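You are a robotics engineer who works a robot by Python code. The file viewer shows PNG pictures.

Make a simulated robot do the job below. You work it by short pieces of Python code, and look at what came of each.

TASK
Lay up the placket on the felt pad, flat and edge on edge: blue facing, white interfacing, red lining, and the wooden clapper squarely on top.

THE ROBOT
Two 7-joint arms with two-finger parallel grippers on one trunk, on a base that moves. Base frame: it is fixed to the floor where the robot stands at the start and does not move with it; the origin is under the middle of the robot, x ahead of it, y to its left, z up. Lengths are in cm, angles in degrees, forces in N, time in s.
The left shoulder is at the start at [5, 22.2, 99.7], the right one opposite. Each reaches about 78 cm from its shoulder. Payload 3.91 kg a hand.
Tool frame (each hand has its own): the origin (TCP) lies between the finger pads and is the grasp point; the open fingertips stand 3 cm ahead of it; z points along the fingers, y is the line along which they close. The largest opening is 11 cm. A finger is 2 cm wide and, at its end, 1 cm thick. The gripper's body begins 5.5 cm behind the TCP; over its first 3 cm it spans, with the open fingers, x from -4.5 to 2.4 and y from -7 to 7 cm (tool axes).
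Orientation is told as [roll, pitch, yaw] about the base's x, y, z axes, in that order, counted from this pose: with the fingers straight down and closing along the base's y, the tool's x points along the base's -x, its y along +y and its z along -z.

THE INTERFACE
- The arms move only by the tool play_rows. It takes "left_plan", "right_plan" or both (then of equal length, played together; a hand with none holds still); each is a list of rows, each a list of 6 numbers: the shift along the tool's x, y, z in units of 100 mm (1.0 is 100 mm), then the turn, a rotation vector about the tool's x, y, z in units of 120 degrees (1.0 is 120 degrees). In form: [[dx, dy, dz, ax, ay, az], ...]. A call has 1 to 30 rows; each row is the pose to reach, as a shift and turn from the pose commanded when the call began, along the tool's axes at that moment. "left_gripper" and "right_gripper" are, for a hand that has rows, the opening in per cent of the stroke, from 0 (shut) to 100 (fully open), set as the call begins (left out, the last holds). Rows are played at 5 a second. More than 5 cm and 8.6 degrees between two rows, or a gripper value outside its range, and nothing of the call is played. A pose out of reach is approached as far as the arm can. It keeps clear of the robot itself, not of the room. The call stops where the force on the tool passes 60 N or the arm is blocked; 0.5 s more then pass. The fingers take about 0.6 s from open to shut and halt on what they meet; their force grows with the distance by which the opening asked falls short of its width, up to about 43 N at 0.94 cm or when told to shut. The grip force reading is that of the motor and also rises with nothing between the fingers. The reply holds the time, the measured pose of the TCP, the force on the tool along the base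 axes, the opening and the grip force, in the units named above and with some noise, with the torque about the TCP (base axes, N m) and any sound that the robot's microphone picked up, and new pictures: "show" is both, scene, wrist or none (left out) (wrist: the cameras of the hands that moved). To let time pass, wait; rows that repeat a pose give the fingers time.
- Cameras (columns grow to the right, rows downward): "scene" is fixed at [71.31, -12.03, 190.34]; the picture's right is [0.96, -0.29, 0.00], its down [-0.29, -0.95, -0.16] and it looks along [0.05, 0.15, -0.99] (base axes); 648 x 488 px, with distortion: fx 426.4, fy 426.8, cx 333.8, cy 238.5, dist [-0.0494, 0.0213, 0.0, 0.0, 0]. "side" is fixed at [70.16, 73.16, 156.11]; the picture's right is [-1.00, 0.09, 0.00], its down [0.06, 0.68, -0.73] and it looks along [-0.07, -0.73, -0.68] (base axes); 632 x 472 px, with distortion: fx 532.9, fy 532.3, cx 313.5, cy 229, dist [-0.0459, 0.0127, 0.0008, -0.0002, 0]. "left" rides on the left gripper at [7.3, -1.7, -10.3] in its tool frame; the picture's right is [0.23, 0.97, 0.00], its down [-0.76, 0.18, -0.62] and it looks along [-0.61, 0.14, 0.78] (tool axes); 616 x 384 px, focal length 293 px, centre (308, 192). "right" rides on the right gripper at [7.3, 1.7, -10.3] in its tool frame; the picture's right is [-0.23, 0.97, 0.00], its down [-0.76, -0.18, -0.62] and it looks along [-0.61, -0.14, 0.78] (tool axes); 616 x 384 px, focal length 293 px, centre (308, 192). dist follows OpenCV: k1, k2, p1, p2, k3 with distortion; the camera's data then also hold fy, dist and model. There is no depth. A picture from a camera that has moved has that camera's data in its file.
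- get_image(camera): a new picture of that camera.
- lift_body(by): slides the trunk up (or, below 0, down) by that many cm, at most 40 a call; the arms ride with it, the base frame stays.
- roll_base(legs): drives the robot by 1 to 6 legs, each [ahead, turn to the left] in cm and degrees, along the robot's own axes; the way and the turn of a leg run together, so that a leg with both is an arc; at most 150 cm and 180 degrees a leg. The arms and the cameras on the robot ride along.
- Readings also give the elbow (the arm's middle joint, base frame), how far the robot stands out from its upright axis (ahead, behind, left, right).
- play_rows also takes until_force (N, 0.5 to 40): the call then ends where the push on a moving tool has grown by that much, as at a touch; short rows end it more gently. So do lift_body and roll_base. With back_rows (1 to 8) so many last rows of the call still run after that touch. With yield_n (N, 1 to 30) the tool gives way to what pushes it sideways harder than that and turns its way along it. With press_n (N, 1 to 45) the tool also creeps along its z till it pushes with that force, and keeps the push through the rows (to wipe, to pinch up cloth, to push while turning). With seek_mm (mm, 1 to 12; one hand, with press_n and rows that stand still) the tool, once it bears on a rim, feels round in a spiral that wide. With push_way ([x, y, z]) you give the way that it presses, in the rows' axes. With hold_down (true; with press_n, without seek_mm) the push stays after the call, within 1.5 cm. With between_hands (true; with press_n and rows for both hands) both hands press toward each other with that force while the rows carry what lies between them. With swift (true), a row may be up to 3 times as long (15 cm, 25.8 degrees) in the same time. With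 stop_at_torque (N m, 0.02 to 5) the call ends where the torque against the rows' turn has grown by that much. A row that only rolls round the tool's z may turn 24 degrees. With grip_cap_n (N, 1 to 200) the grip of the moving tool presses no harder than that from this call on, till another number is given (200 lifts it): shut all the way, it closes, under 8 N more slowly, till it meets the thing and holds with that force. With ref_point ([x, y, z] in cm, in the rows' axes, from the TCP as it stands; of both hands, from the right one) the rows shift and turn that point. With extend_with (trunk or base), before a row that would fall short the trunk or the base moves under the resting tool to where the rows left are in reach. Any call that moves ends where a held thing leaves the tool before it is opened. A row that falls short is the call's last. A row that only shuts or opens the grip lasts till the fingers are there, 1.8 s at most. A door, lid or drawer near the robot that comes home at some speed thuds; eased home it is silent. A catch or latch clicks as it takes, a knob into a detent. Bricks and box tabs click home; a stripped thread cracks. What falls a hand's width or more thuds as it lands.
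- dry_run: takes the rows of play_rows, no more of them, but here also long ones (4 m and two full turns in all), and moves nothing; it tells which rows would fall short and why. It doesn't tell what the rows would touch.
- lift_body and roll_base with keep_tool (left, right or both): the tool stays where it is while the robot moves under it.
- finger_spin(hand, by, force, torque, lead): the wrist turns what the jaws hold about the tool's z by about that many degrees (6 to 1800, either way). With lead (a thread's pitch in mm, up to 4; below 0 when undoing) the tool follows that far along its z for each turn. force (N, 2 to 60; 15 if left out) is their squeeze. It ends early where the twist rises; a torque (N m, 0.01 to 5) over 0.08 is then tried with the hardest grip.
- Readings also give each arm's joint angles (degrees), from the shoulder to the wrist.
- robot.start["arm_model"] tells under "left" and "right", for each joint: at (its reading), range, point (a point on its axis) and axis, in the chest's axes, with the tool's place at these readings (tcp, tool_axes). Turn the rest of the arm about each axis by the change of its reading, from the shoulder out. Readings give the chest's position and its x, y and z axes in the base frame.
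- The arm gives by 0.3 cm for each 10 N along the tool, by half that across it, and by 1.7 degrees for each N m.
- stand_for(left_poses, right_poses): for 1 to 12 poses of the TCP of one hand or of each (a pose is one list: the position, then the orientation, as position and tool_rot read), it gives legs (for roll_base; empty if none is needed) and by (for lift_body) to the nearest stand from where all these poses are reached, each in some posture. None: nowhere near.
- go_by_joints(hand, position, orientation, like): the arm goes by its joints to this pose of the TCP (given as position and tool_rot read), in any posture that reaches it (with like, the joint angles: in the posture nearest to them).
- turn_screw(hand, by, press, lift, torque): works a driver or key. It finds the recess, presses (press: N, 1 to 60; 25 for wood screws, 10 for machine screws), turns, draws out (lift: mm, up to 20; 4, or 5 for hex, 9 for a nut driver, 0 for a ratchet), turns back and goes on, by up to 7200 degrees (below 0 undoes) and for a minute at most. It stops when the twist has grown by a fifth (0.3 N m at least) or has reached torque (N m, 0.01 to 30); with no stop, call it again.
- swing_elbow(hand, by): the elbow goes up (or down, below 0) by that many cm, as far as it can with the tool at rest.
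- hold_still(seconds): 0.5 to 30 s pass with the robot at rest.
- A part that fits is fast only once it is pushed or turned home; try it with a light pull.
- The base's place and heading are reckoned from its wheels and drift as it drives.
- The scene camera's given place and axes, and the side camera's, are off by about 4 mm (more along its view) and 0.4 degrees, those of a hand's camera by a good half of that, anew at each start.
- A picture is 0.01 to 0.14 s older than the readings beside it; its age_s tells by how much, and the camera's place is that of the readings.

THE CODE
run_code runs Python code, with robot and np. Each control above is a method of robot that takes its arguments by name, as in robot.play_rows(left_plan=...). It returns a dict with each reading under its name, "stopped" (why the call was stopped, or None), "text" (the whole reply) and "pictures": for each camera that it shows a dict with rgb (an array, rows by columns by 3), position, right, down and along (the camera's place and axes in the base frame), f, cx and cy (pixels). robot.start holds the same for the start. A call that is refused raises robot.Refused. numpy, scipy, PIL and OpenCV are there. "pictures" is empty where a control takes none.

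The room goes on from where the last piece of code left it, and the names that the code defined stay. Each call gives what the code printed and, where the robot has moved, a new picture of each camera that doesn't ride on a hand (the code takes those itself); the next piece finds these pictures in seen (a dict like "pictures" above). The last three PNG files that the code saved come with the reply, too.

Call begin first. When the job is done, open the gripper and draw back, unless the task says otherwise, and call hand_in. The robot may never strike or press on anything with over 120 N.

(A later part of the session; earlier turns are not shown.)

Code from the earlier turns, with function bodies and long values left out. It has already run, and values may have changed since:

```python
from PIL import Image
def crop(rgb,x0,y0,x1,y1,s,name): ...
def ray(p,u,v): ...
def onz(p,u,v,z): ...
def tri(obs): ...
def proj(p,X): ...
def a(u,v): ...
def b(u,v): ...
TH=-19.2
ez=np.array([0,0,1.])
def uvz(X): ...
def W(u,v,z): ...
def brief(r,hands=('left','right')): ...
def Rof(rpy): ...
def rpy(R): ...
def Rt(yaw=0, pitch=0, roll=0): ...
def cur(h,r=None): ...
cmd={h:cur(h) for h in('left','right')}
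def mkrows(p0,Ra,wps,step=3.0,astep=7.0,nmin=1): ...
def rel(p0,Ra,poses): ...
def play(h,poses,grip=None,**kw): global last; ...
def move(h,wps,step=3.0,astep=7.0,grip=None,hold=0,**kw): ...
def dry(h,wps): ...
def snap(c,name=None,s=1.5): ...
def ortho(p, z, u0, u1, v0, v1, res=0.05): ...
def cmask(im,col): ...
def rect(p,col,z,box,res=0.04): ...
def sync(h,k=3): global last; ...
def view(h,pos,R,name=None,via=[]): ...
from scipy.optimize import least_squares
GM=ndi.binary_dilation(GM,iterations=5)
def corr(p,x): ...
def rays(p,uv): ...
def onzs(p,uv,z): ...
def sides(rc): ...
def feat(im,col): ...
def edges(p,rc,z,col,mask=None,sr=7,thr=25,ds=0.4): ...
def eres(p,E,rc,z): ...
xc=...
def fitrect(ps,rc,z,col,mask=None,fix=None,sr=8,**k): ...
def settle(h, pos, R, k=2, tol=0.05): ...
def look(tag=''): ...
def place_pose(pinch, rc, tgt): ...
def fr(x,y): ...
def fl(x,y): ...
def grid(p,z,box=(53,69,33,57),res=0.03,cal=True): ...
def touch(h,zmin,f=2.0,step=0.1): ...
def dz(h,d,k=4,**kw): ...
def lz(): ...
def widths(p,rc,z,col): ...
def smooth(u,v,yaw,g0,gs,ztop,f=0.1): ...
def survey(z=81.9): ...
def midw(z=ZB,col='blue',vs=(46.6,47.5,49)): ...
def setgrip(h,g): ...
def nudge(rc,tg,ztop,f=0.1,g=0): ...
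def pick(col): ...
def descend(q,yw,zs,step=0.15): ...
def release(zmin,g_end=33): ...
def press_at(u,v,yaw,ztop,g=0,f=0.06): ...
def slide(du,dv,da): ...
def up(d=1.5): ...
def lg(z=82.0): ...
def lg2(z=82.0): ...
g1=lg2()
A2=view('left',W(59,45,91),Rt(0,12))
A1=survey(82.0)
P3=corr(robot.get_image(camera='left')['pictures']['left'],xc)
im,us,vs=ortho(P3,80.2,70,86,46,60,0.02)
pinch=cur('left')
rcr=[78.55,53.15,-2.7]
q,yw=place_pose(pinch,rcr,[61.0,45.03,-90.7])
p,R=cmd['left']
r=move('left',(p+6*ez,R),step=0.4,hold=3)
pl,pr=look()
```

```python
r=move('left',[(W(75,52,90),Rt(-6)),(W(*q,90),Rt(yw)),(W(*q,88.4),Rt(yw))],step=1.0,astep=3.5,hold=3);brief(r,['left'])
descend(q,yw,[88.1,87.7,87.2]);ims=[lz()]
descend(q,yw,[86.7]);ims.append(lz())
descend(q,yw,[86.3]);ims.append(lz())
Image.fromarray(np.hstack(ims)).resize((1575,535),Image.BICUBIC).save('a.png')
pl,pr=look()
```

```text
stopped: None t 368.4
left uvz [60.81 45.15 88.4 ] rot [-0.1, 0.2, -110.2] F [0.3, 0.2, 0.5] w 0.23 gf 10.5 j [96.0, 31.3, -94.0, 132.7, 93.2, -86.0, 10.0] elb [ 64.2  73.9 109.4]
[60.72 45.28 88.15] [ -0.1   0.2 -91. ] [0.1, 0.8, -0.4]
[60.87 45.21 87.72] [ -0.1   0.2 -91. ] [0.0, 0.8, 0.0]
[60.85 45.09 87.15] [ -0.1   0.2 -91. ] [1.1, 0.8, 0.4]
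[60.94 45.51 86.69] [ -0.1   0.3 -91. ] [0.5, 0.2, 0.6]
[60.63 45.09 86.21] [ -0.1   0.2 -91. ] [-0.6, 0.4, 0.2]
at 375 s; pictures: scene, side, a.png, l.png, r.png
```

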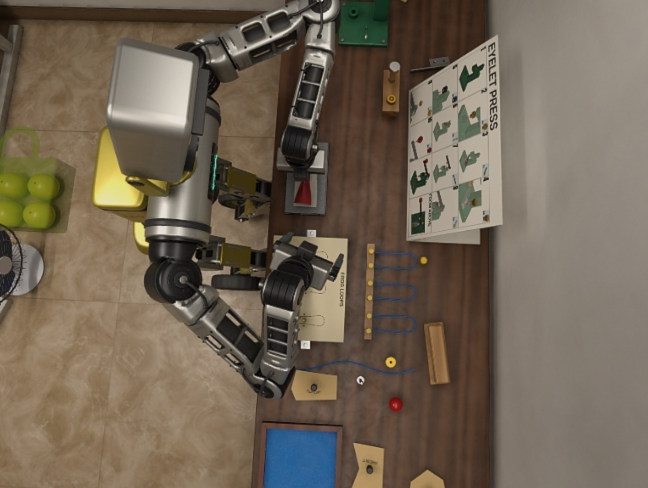

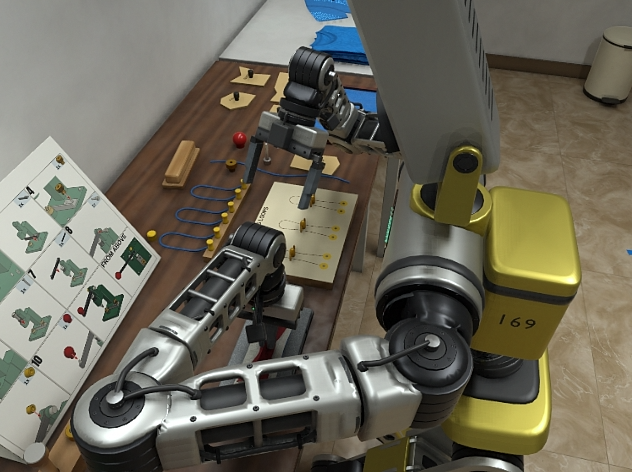

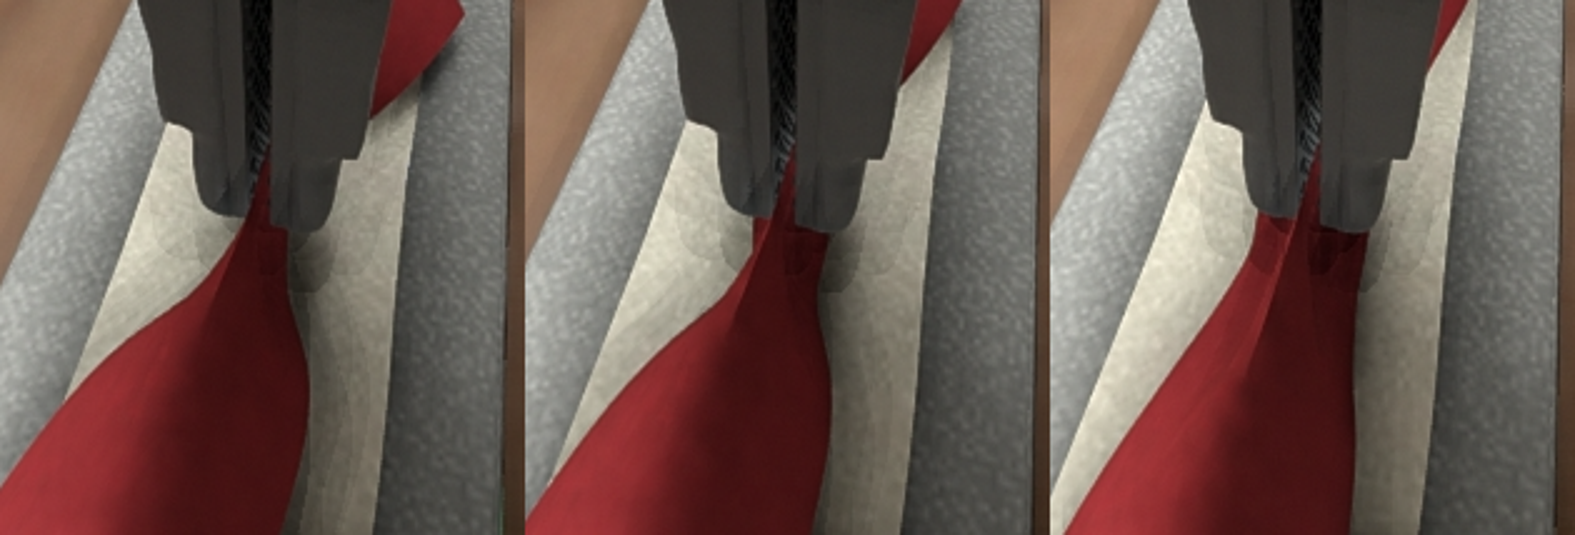

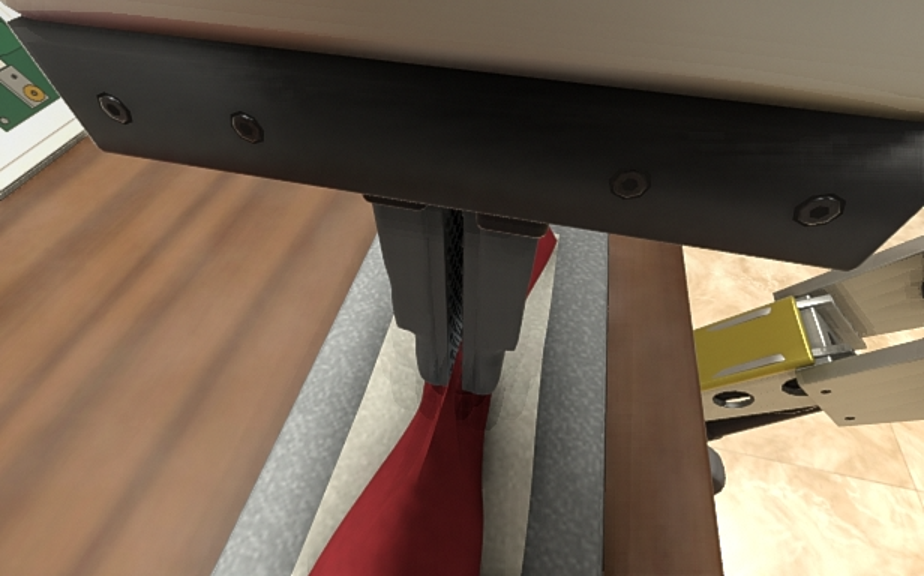

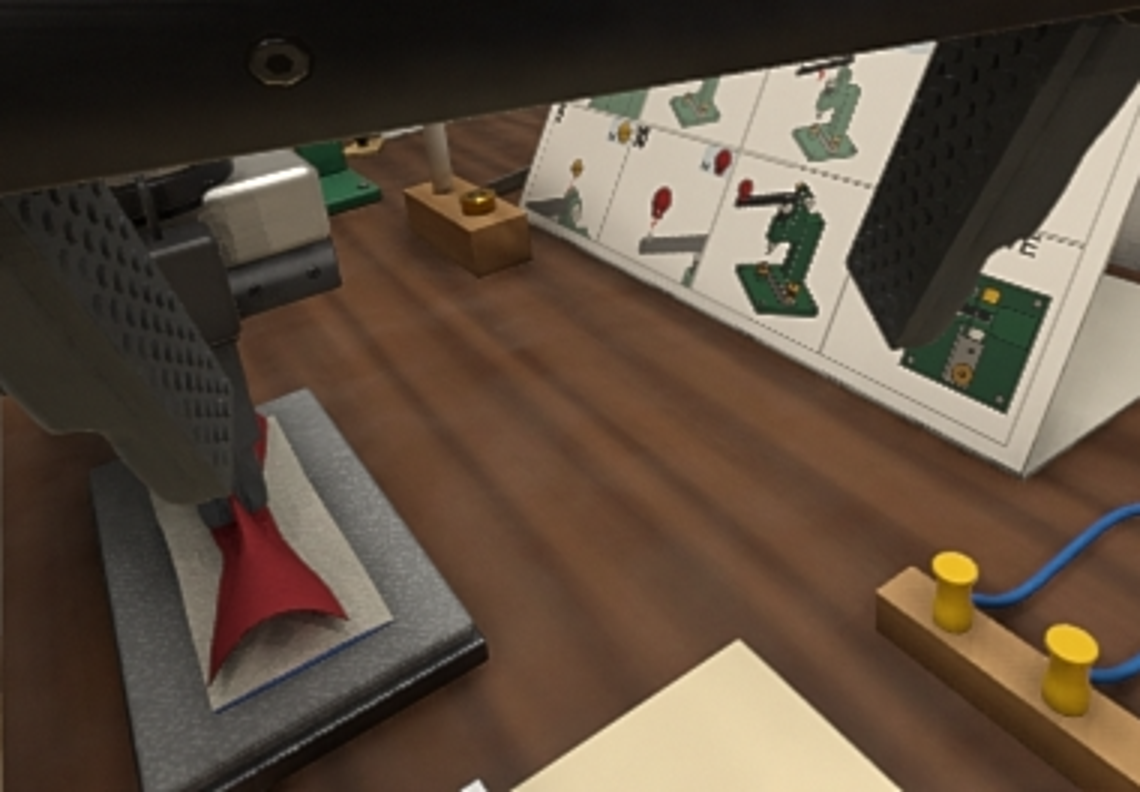

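```python
descend(q,yw,[85.9])
release(84.7)
A1=survey(82.1)
pr=snap('right');Image.fromarray(pr['rgb'][::-1,::-1][230:384,130:300]).resize((1020,924),Image.BICUBIC).save('r.png')
print(fitrect([corr(A1,xc)],[61,45.0,-90.8,16.1,6],82.1,'red',GM,sr=8))
```

```text
[60.93 45.32 85.96] [ -0.1   0.2 -91. ] [0.2, -0.5, -0.5]
touch [60.97 45.2  85.19] [-0.2, 0.3, 1.1]
stopped: None t 379.3
left uvz [60.96 45.2  85.2 ] rot [-0.1, 0.2, -110.2] F [-0.1, -0.5, 1.8] w 0.23 gf 10.4 j [91.9, 31.0, -97.9, 131.8, 86.7, -83.9, 9.8] elb [ 64.5  73.8 107.4]
0.89 [-0.1, 0.1, 1.4] [61.   45.35 85.2 ]
1.56 [-0.4, -0.3, 1.6] [61.   45.35 85.16]
2.18 [0.4, 0.5, 0.4] [61.   45.35 85.19]
2.85 [0.4, 0.1, 2.5] [61.   45.35 85.15]
3.67 [-0.9, 0.3, 1.2] [61.   45.35 85.18]
(array([ 61.14,  45.21, -94.45,  16.1 ,   5.89]), 0.033, [13, 13, 39, 39])
at 399 s; pictures: scene, side, a.png, c.png, r.png
```

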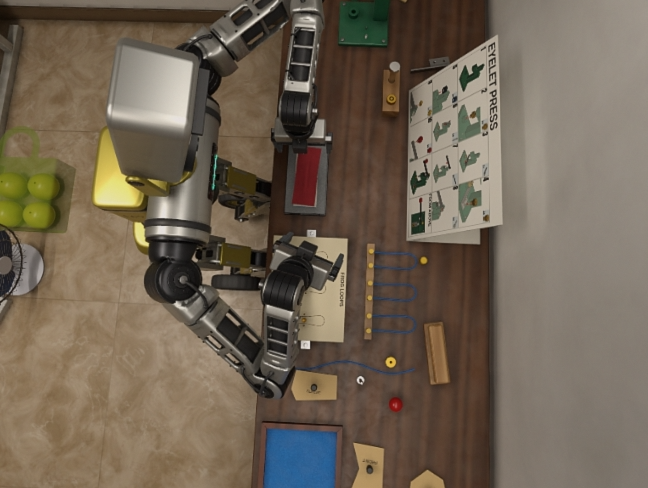

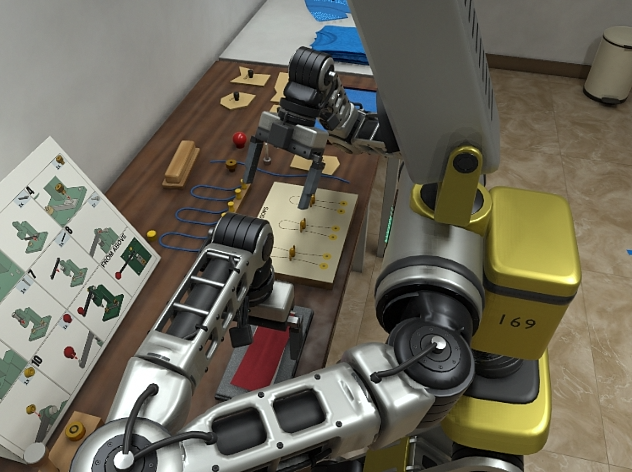

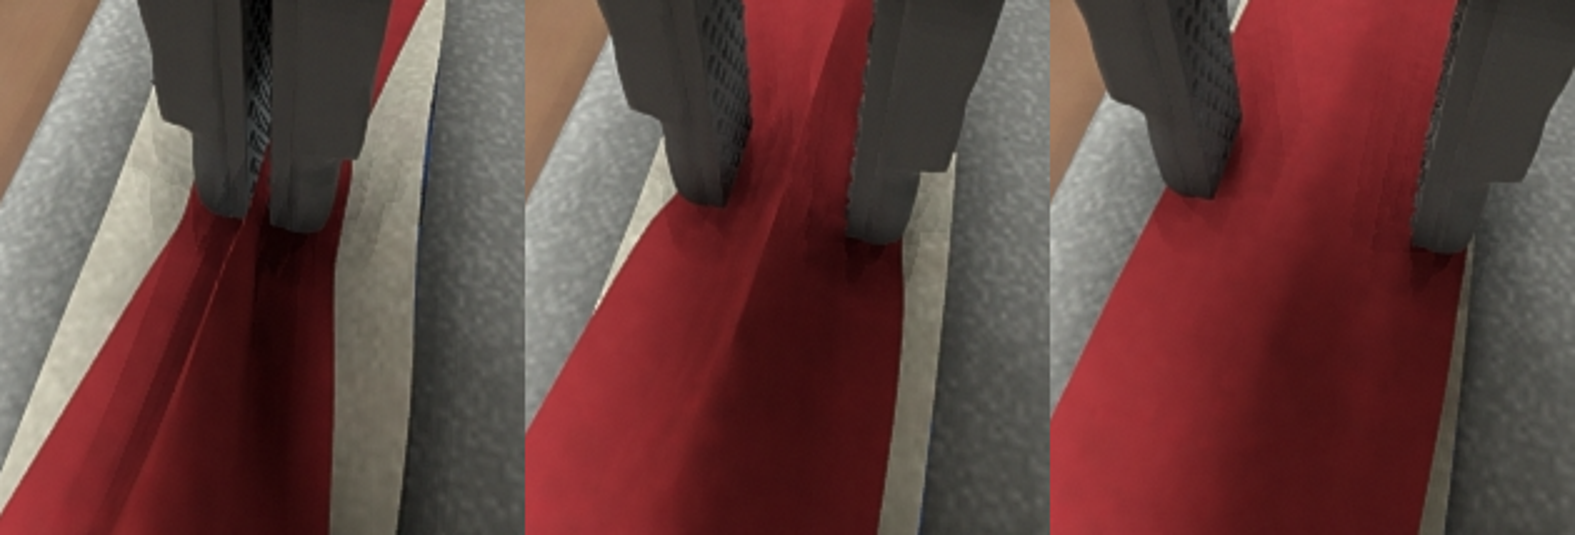

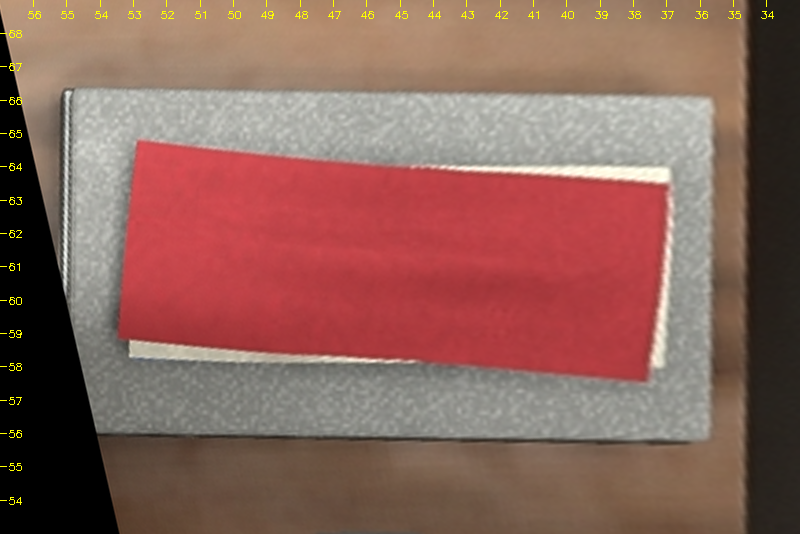

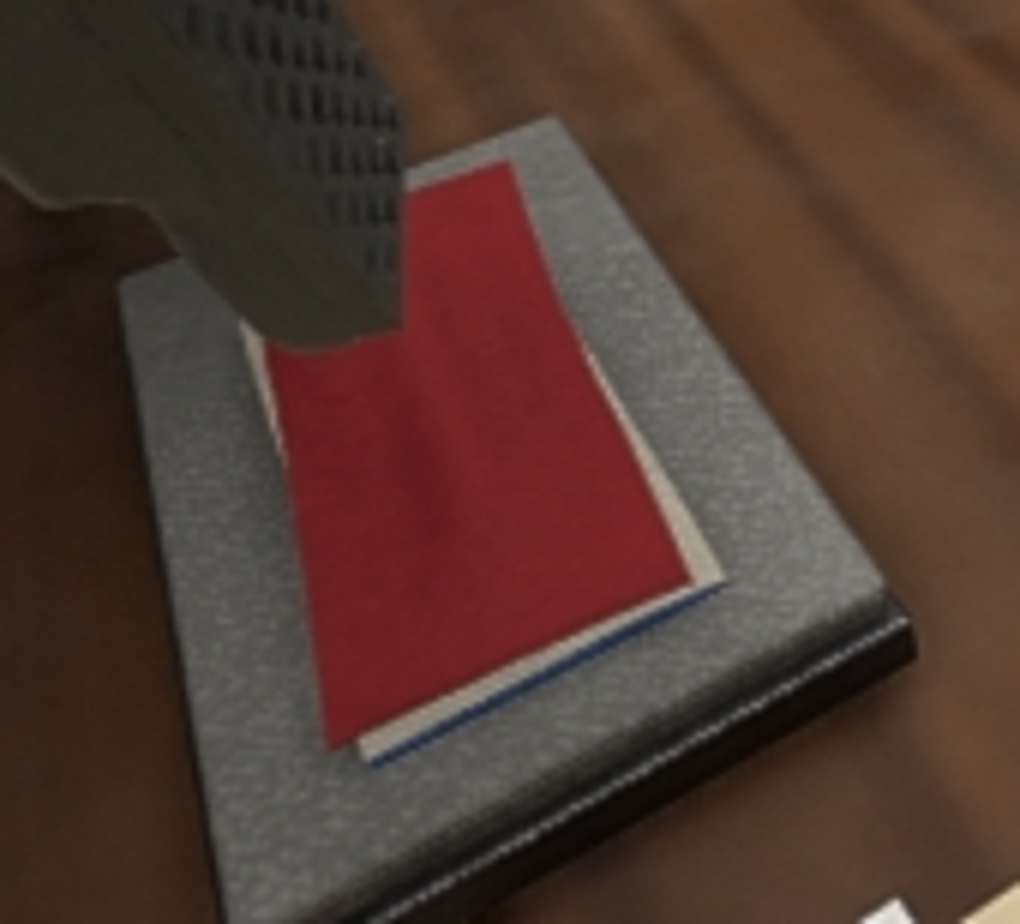

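```python
move('left',[(W(60.8,45.1,90),Rt(-45))],step=2)
press_at(60.85,45.0,-4.45,82.2,g=68,f=0.05)
g0=lg2(82.15)
slide(0,-0.15,2.0);g1=lg2(82.15)
Image.fromarray(np.vstack([g0,g1])).save('a.png')
pr=snap('right');Image.fromarray(pr['rgb'][::-1,::-1][230:384,130:300]).resize((1020,924),Image.BICUBIC).save('r.png')
```

```text
grip 7.48
[61.03 44.9  86.56] [ 0.2  0.1 -4.7] [-0.2, -1.3, 0.1]
touch [61.13 44.98 85.22] [-0.1, 0.4, 1.4]
stopped: None t 410.3
left uvz [61.13 44.98 85.21] rot [0.1, 0.0, -23.9] F [0.4, 0.2, 2.9] w 7.48 gf 0.1 j [95.6, 30.1, -100.9, 131.5, 88.4, -80.9, 96.4] elb [ 64.6  73.3 109. ]
stopped: None t 412.0
left uvz [61.16 44.86 85.19] rot [0.1, 0.0, -21.8] F [-0.1, 0.7, 3.8] w 7.49 gf 0.0 j [95.5, 30.0, -100.8, 131.4, 88.3, -80.9, 98.5] elb [ 65.   72.9 108.7]
at 412 s; pictures: scene, side, a.png, r.png
```

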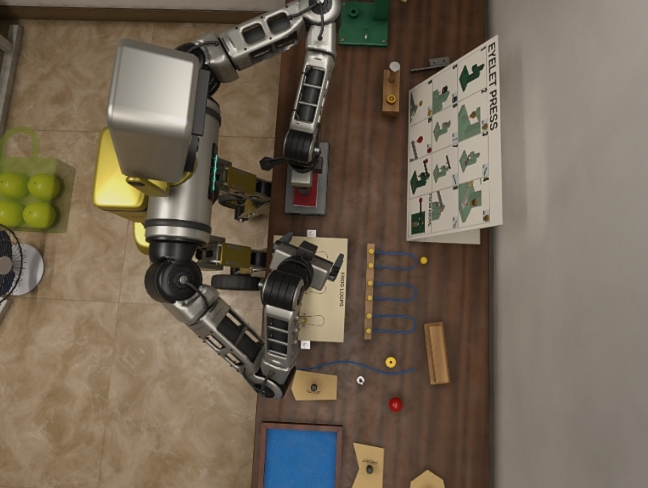

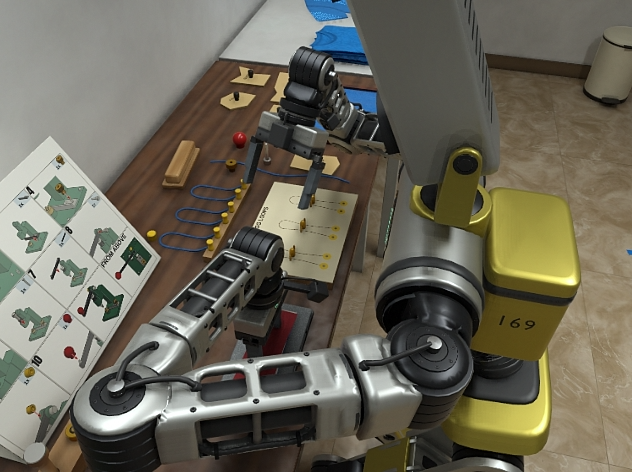

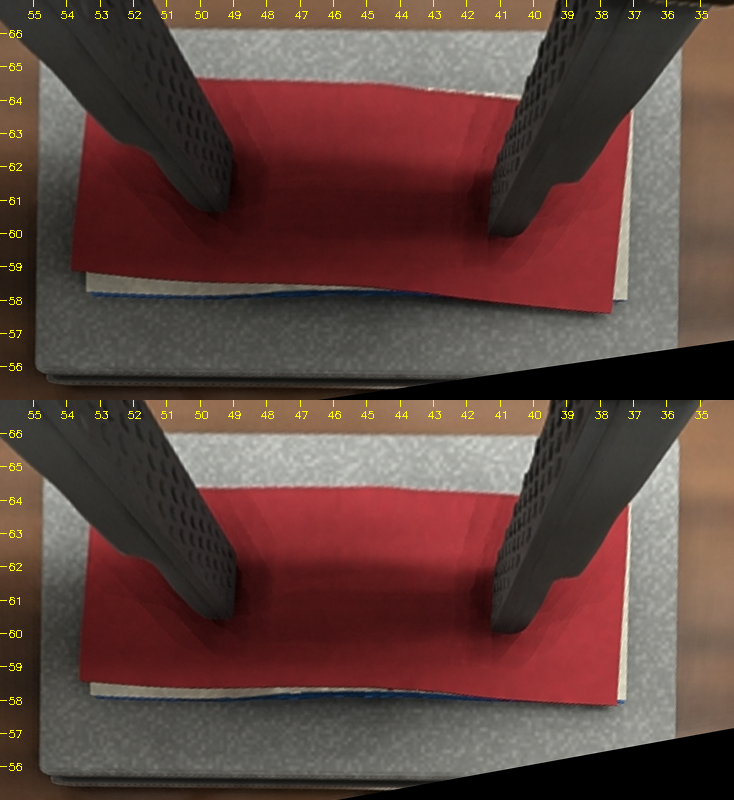

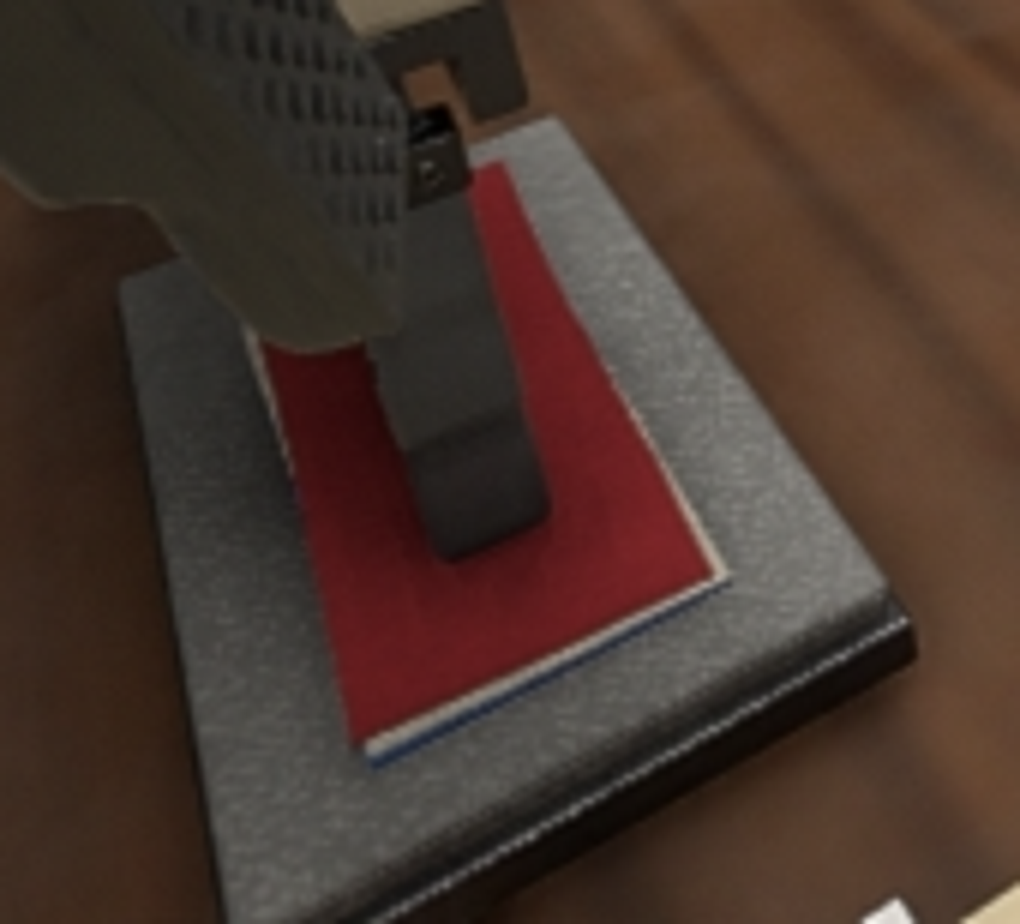

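```python
slide(-0.1,-0.29,1.85);g1=lg2(82.15)
Image.fromarray(g1).resize((1466,800),Image.BICUBIC).save('a.png')
pr=snap('right');Image.fromarray(pr['rgb'][::-1,::-1][230:384,130:300]).resize((1020,924),Image.BICUBIC).save('r.png')
```

```text
stopped: None t 413.7
left uvz [61.06 44.75 85.08] rot [0.2, 0.0, -20.2] F [1.0, 1.3, 3.4] w 7.48 gf 0.1 j [95.4, 29.3, -100.6, 131.2, 88.3, -81.1, 100.6] elb [ 64.6  72.8 108.8]
at 414 s; pictures: scene, side, a.png, r.png
```

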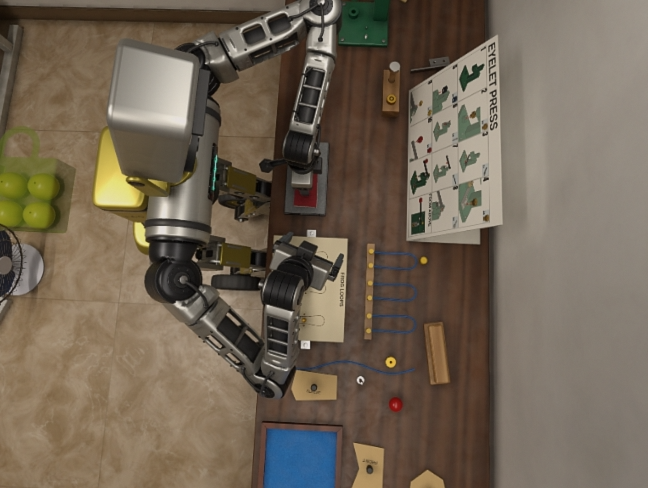

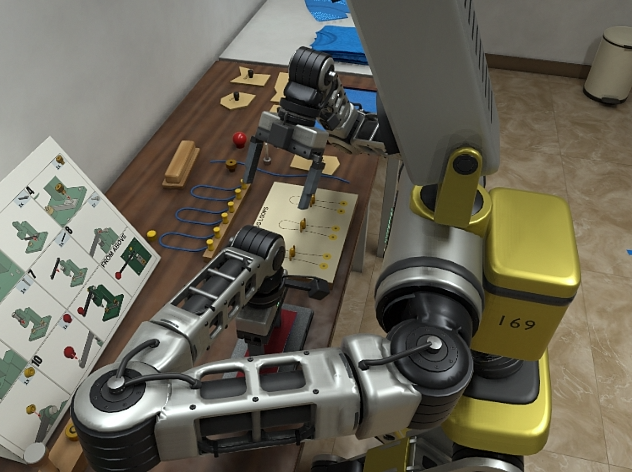

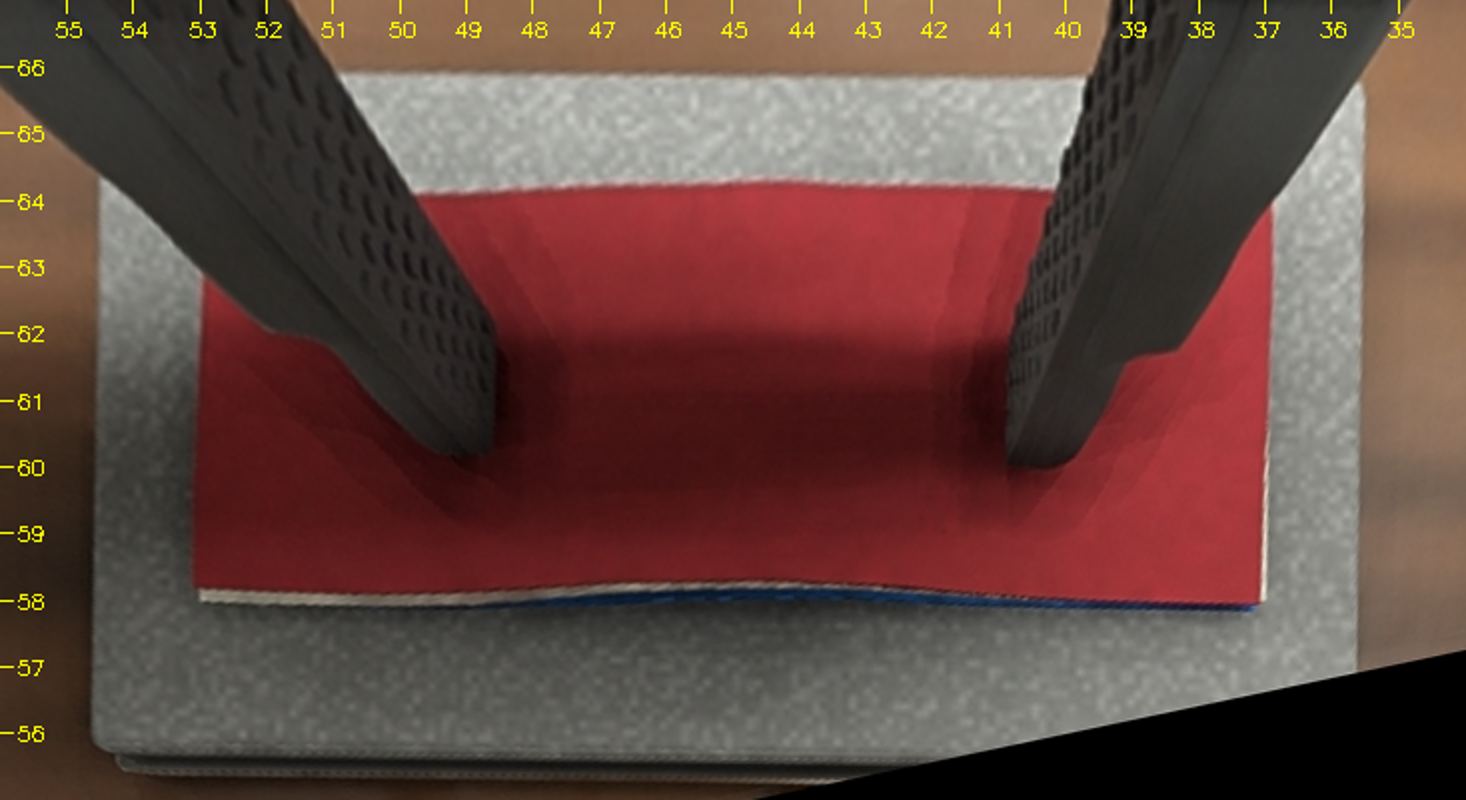

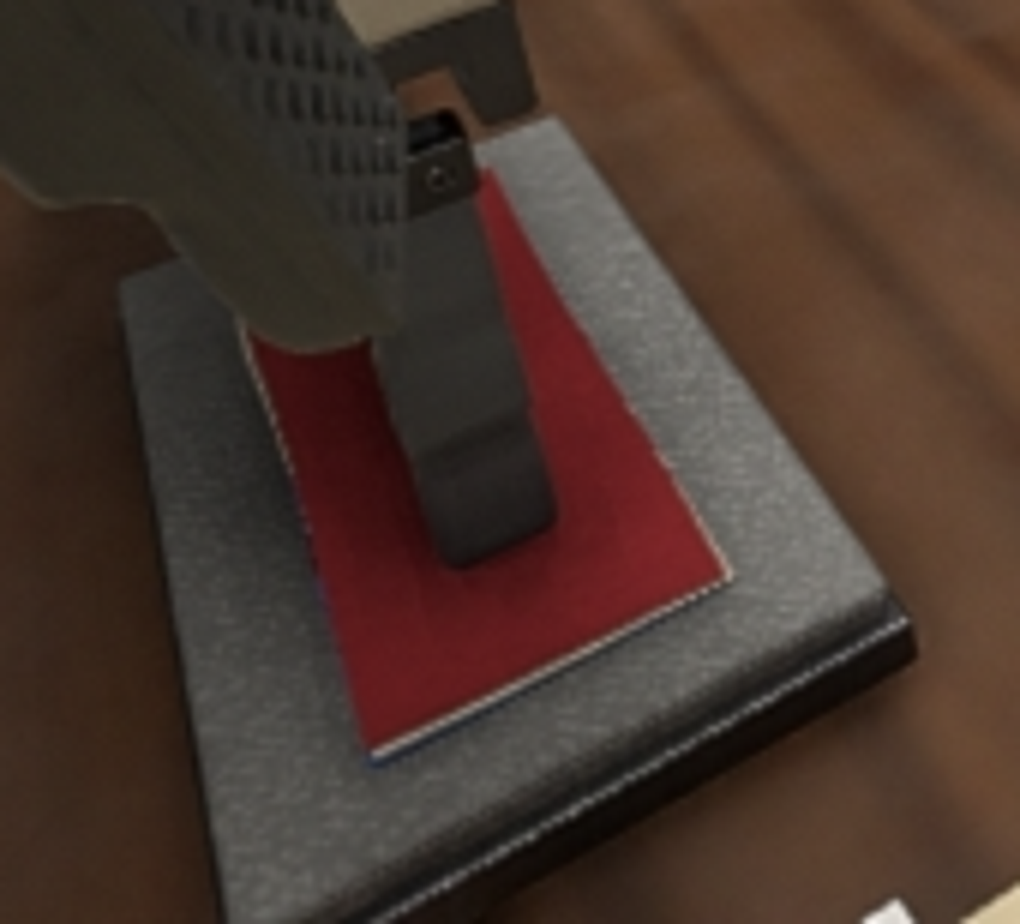

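```python
up()
move('left',[(W(60.8,45.1,90),Rt(0))],step=2,grip=100)
A2=view('left',W(58,45,93),Rt(0,10))
A1=survey(82.1)
Image.fromarray(np.vstack([grid(A1,82.1),grid(A2,82.1)])).save('c.png')
for A in(A1,A2):
    print(fitrect([corr(A,xc)],[61,45.0,-90.8,16.1,6],82.15,'red',GM,sr=5),fitrect([corr(A,xc)],[60.95,45.15,-90.6,19.6,10.6],81.75,'gray',GM,sr=4))
pr=snap('right');Image.fromarray(pr['rgb'][::-1,::-1][230:384,130:300]).resize((1020,924),Image.BICUBIC).save('r.png')
print(uvz(np.array([91.8,-30.3,84])))
for yaw in (12,-168):
  print(robot.stand_for(right_poses=[[*map(float,W(95.3,1.3,85)),0,0,TH+90+yaw],[*map(float,W(95.3,1.3,95)),0,0,TH+90+yaw]])['text'])
  print(robot.stand_for(left_poses=[[*map(float,W(95.3,1.3,85)),0,0,TH+90+yaw],[*map(float,W(95.3,1.3,95)),0,0,TH+90+yaw]])['text'])
```

```text
(array([ 61.02,  44.87, -90.78,  16.03,   5.92]), 0.02, [0, 13, 38, 38]) (array([ 61.02,  45.31, -90.64,  19.68,  10.49]), 0.006, [0, 11, 47, 45])
(array([ 61.07,  44.89, -90.51,  16.05,   5.93]), 0.027, [0, 13, 38, 37]) (array([ 61.03,  45.14, -90.49,  19.54,  10.53]), 0.011, [6, 12, 47, 40])
[96.65841018  1.57535415 84.        ]
legs: [[0.0, -90.0], [15.0, 0.0], [0.0, 120.0]]
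by: 0.0
legs: [[0.0, -90.0], [7.5, 0.0]]
by: 0.0
legs: [[0.0, -90.0], [15.0, 0.0], [0.0, 120.0]]
by: 0.0
legs: [[0.0, -90.0], [7.5, 0.0]]
by: 0.0
at 422 s; pictures: scene, side, c.png, r.png
```

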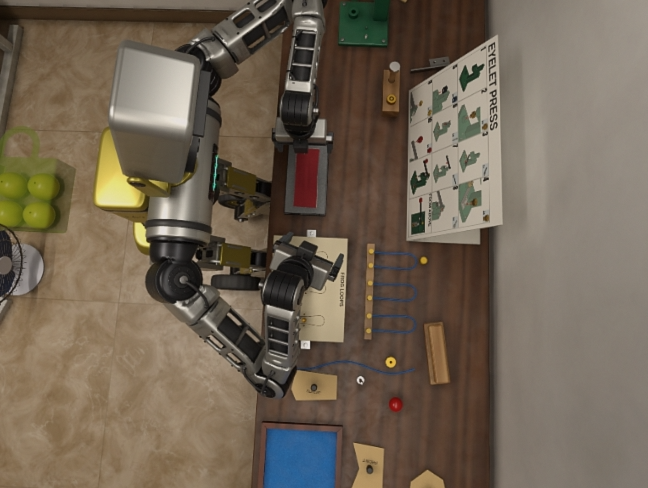

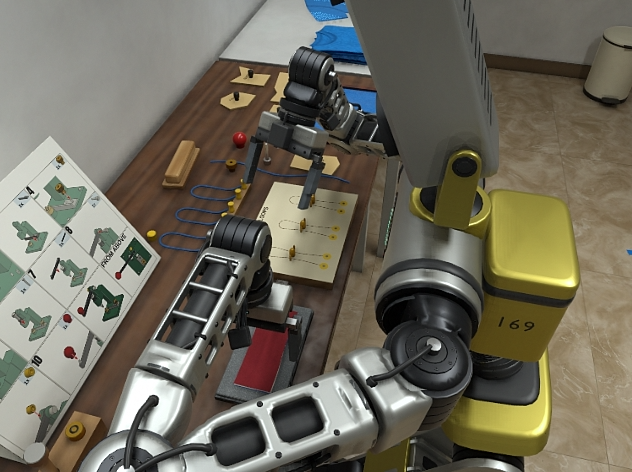

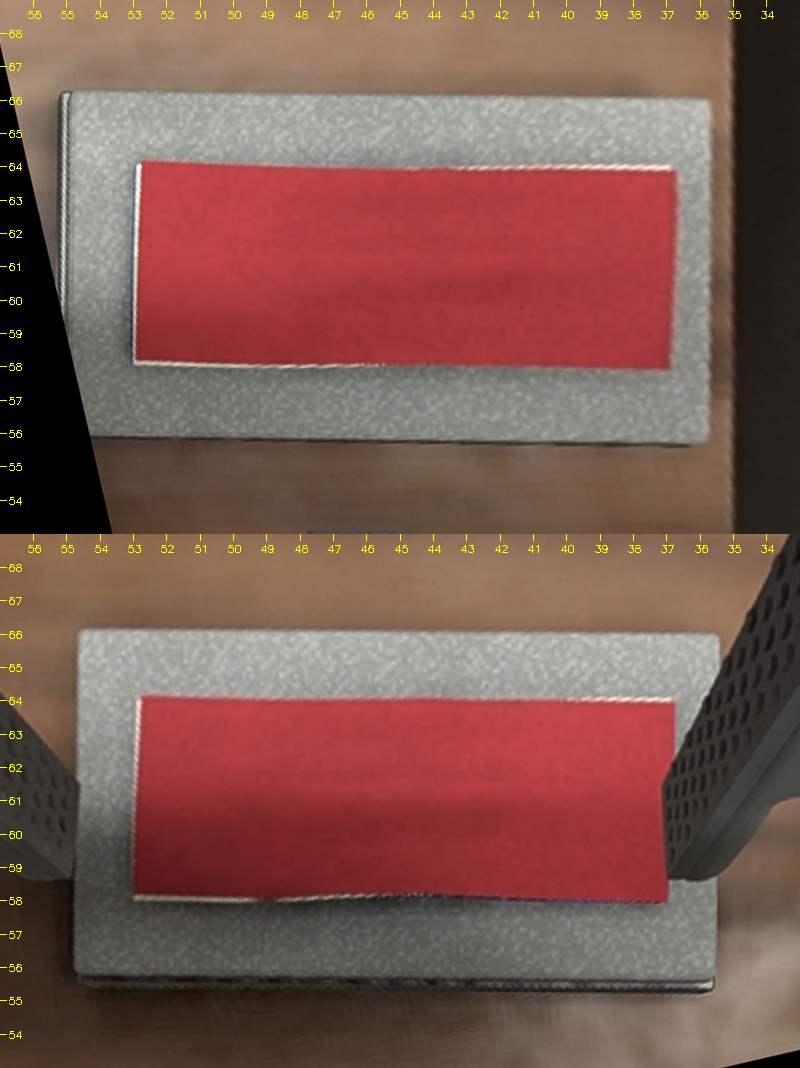

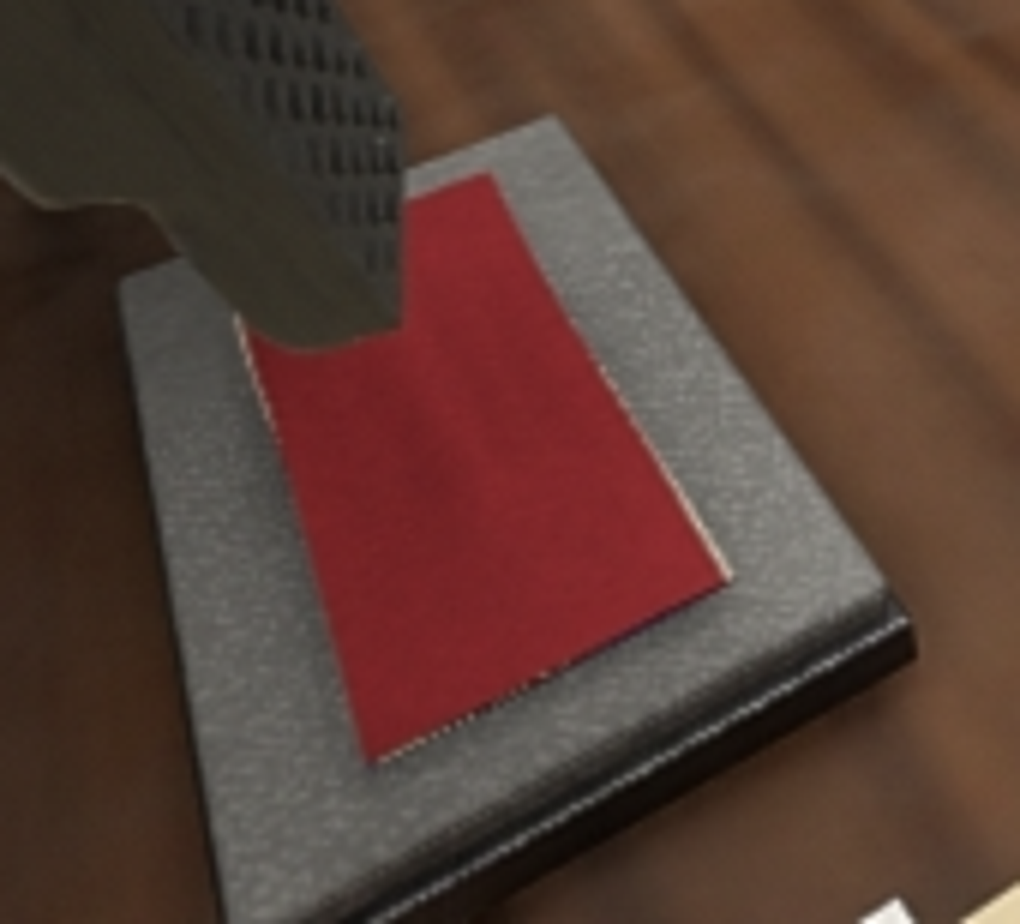

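```python
r=move('left',[(W(61,55,100),Rt(-90)),(W(60,66,103),Rt(-70))],hold=1);brief(r,['left'])
# lift the right hand first, watching the elbow
sync('right',1)
for i in range(2):
    p,R=cmd['right'];r=move('right',(p+W(1.5,-1,3),R),step=1.0,hold=1);brief(r,['right'])
    if uvz(np.array(r['right_elbow']))[2]<91: break
```

```text
stopped: None t 424.1
left uvz [ 59.82  66.14 103.07] rot [-0.1, 0.0, -89.0] F [-0.1, -0.4, -0.8] w 10.98 gf 0.0 j [106.9, 76.2, -69.8, 131.7, 119.3, -113.4, -7.4] elb [ 46.3  88.4 109.7]
stopped: None t 425.7
right uvz [ 66.1   22.2  102.32] rot [-0.3, -30.6, 49.8] F [0.0, 0.2, -0.4] w 11.0 gf 0.1 j [58.5, 45.1, -20.4, 132.1, -80.8, 107.9, -172.5] elb [57.5 -5.1 97. ]
stopped: None t 427.0
right uvz [ 67.48  21.3  105.65] rot [-0.2, -30.6, 49.4] F [0.6, -0.7, 0.1] w 11.0 gf 0.0 j [63.7, 40.2, -17.8, 125.5, -80.0, 114.9, -172.4] elb [59.6 -3.4 98.2]
at 427 s; pictures: scene, side
```

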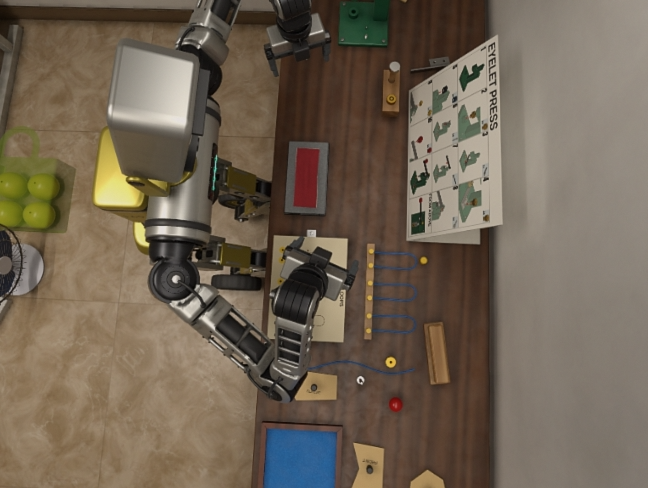

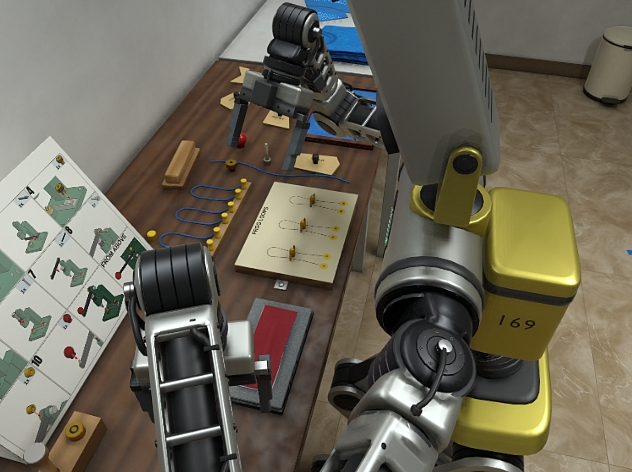

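```python
r=robot.go_by_joints(hand='right',position=[float(x) for x in W(70,14,104)],orientation=[0,0,TH-30],like=[125,35,-90,95,-55,105,-70]);last=r;brief(r,['right'])
if not r['stopped'] and uvz(np.array(r['right_elbow']))[2]>105:
    r=robot.roll_base(legs=[[0,15]]);last=r;brief(r);print(r['robot x, y, heading'])
    sync('right',1);sync('left',1)
    print(dry('right',[(W(88,8,98),Rt(-82)),(W(95.4,6,95),Rt(-82)),(W(95.4,1.3,92),Rt(-82)),(W(95.4,1.3,84.5),Rt(-82)),(W(95.4,1.3,95),Rt(-82)),(W(75,10,95),Rt(-85)),(W(61,45,95),Rt(-90)),(W(61,45,86),Rt(-90))]))
```

```text
stopped: None t 429.9
right uvz [ 70.1   14.04 104.  ] rot [0.1, 0.3, -49.6] F [-0.9, 0.6, -0.6] w 11.0 gf 0.0 j [125.4, 56.8, -100.1, 111.7, -64.4, 101.1, -94.0] elb [ 53.   -8.3 116.7]
stopped: None t 431.2
left uvz [ 51.72  72.02 102.98] rot [0.0, -0.1, -74.3] F [0.2, -0.2, -1.2] w 10.98 gf 0.0 j [108.2, 76.2, -71.4, 131.9, 119.3, -113.0, -7.5] elb [ 32.7  90.3 109.9]
right uvz [ 74.91  24.2  103.94] rot [0.2, 0.3, -34.4] F [-0.7, 0.0, 0.7] w 11.0 gf 0.1 j [125.3, 56.7, -99.9, 111.7, -64.5, 101.1, -94.0] elb [ 64.1  -1.6 116.6]
[43.63, 24.68, -4.3]
every row is in reach
at 432 s; pictures: scene, side
```

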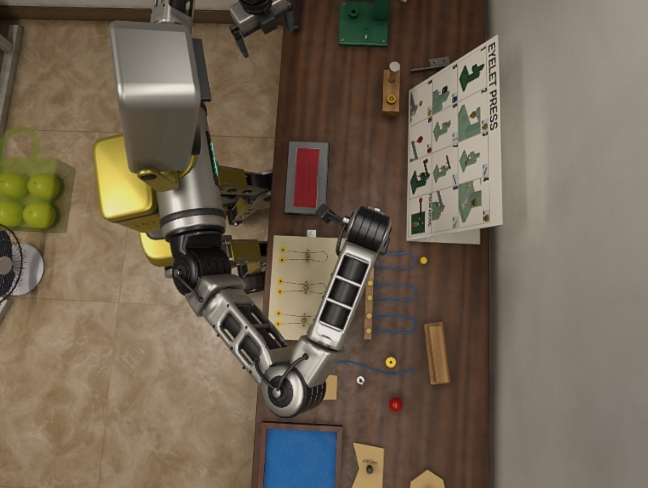

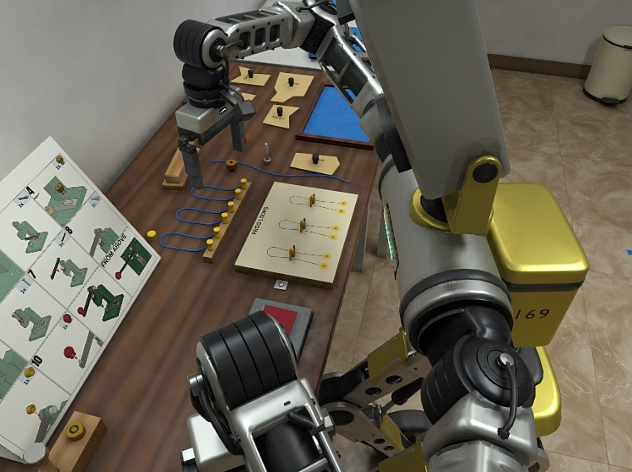

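```python
GMR=GM[:,::-1].copy()
def rview(pos,yaw,name=None,via=[]):
    p=view('right',pos,Rt(yaw),name,via)
    print(uvz(cur('right')[0]).round(2),last['right_joint angles'],uvz(np.array(last['right_elbow'])).round(1))
    assert uvz(np.array(last['right_elbow']))[2]>98 and not last['stopped']
    return p
RV=[]
RV.append(rview(W(61,41,94),50,'a.png',via=[(W(66,34,100),Rt(10))]))
RV.append(rview(W(58,45,95),0))
RV.append(rview(W(60,48,97),-45))
RV.append(rview(W(61,50,93),-90,'b.png'))
RV.append(rview(W(61,47,90),-90))
xr=np.zeros(6);rs=[61,44.9,-90.6,16.05,5.95];rpd=[61.02,45.15,-90.6,19.55,10.52]
for it in range(3):
    EE=[(p,edges(corr(p,xr),rs,82.15,'red',GMR,sr=9 if it==0 else 4)) for p in RV]
    def res(x): return np.concatenate([eres(corr(p,x[:6]),E,x[6:11],82.15) for p,E in EE]+[x[:6]/0.25*0.1])
    o=least_squares(res,np.r_[xr,rs],loss='soft_l1',f_scale=0.05);xr=o.x[:6];rs=o.x[6:]
    print(xr.round(2),rs.round(2),np.median(abs(o.fun)))
for p in RV: print(fitrect([corr(p,xr)],rs,82.15,'red',GMR,sr=4))
```

```text
[61.19 41.3  93.94] [111.4, 23.6, -95.0, 125.8, -71.8, 81.9, -115.1] [ 71.4  14.8 116.6]
[57.95 45.02 95.  ] [118.2, 13.1, -96.8, 121.7, -66.0, 76.2, -60.9] [ 69.8  19.5 119.7]
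[59.83 48.09 96.92] [125.0, 9.1, -101.4, 112.3, -58.6, 73.6, -25.3] [ 67.9  21.  123.2]
[60.89 50.12 92.94] [127.3, 2.0, -111.6, 108.6, -56.7, 63.3, 16.1] [ 66.3  24.3 124. ]
[60.92 47.04 90.11] [126.5, 5.3, -115.7, 116.0, -61.6, 58.2, 18.8] [ 67.6  23.1 123.4]
[ 0.26  0.33 -0.15 -0.05 -0.33  0.26] [ 60.95  44.94 -90.61  15.91   5.88] 0.03088811343349717
[ 0.28  0.34 -0.08 -0.   -0.34  0.16] [ 60.96  44.94 -90.55  15.87   5.87] 0.030147262419423164
[ 0.28  0.34 -0.08 -0.   -0.34  0.15] [ 60.96  44.94 -90.55  15.87   5.87] 0.02975399966887729
(array([ 60.93,  44.92, -90.5 ,  15.88,   5.88]), 0.026, [13, 10, 38, 31])
(array([ 60.99,  44.81, -90.41,  15.97,   5.88]), 0.029, [13, 10, 38, 38])
(array([ 60.98,  44.98, -90.62,  15.89,   5.85]), 0.024, [13, 11, 38, 37])
(array([ 60.95,  44.94, -90.61,  15.86,   5.88]), 0.026, [13, 13, 38, 38])
(array([ 60.95,  45.04, -90.58,  15.83,   5.86]), 0.026, [13, 1, 37, 38])
at 444 s; pictures: scene, side, a.png, b.png
```

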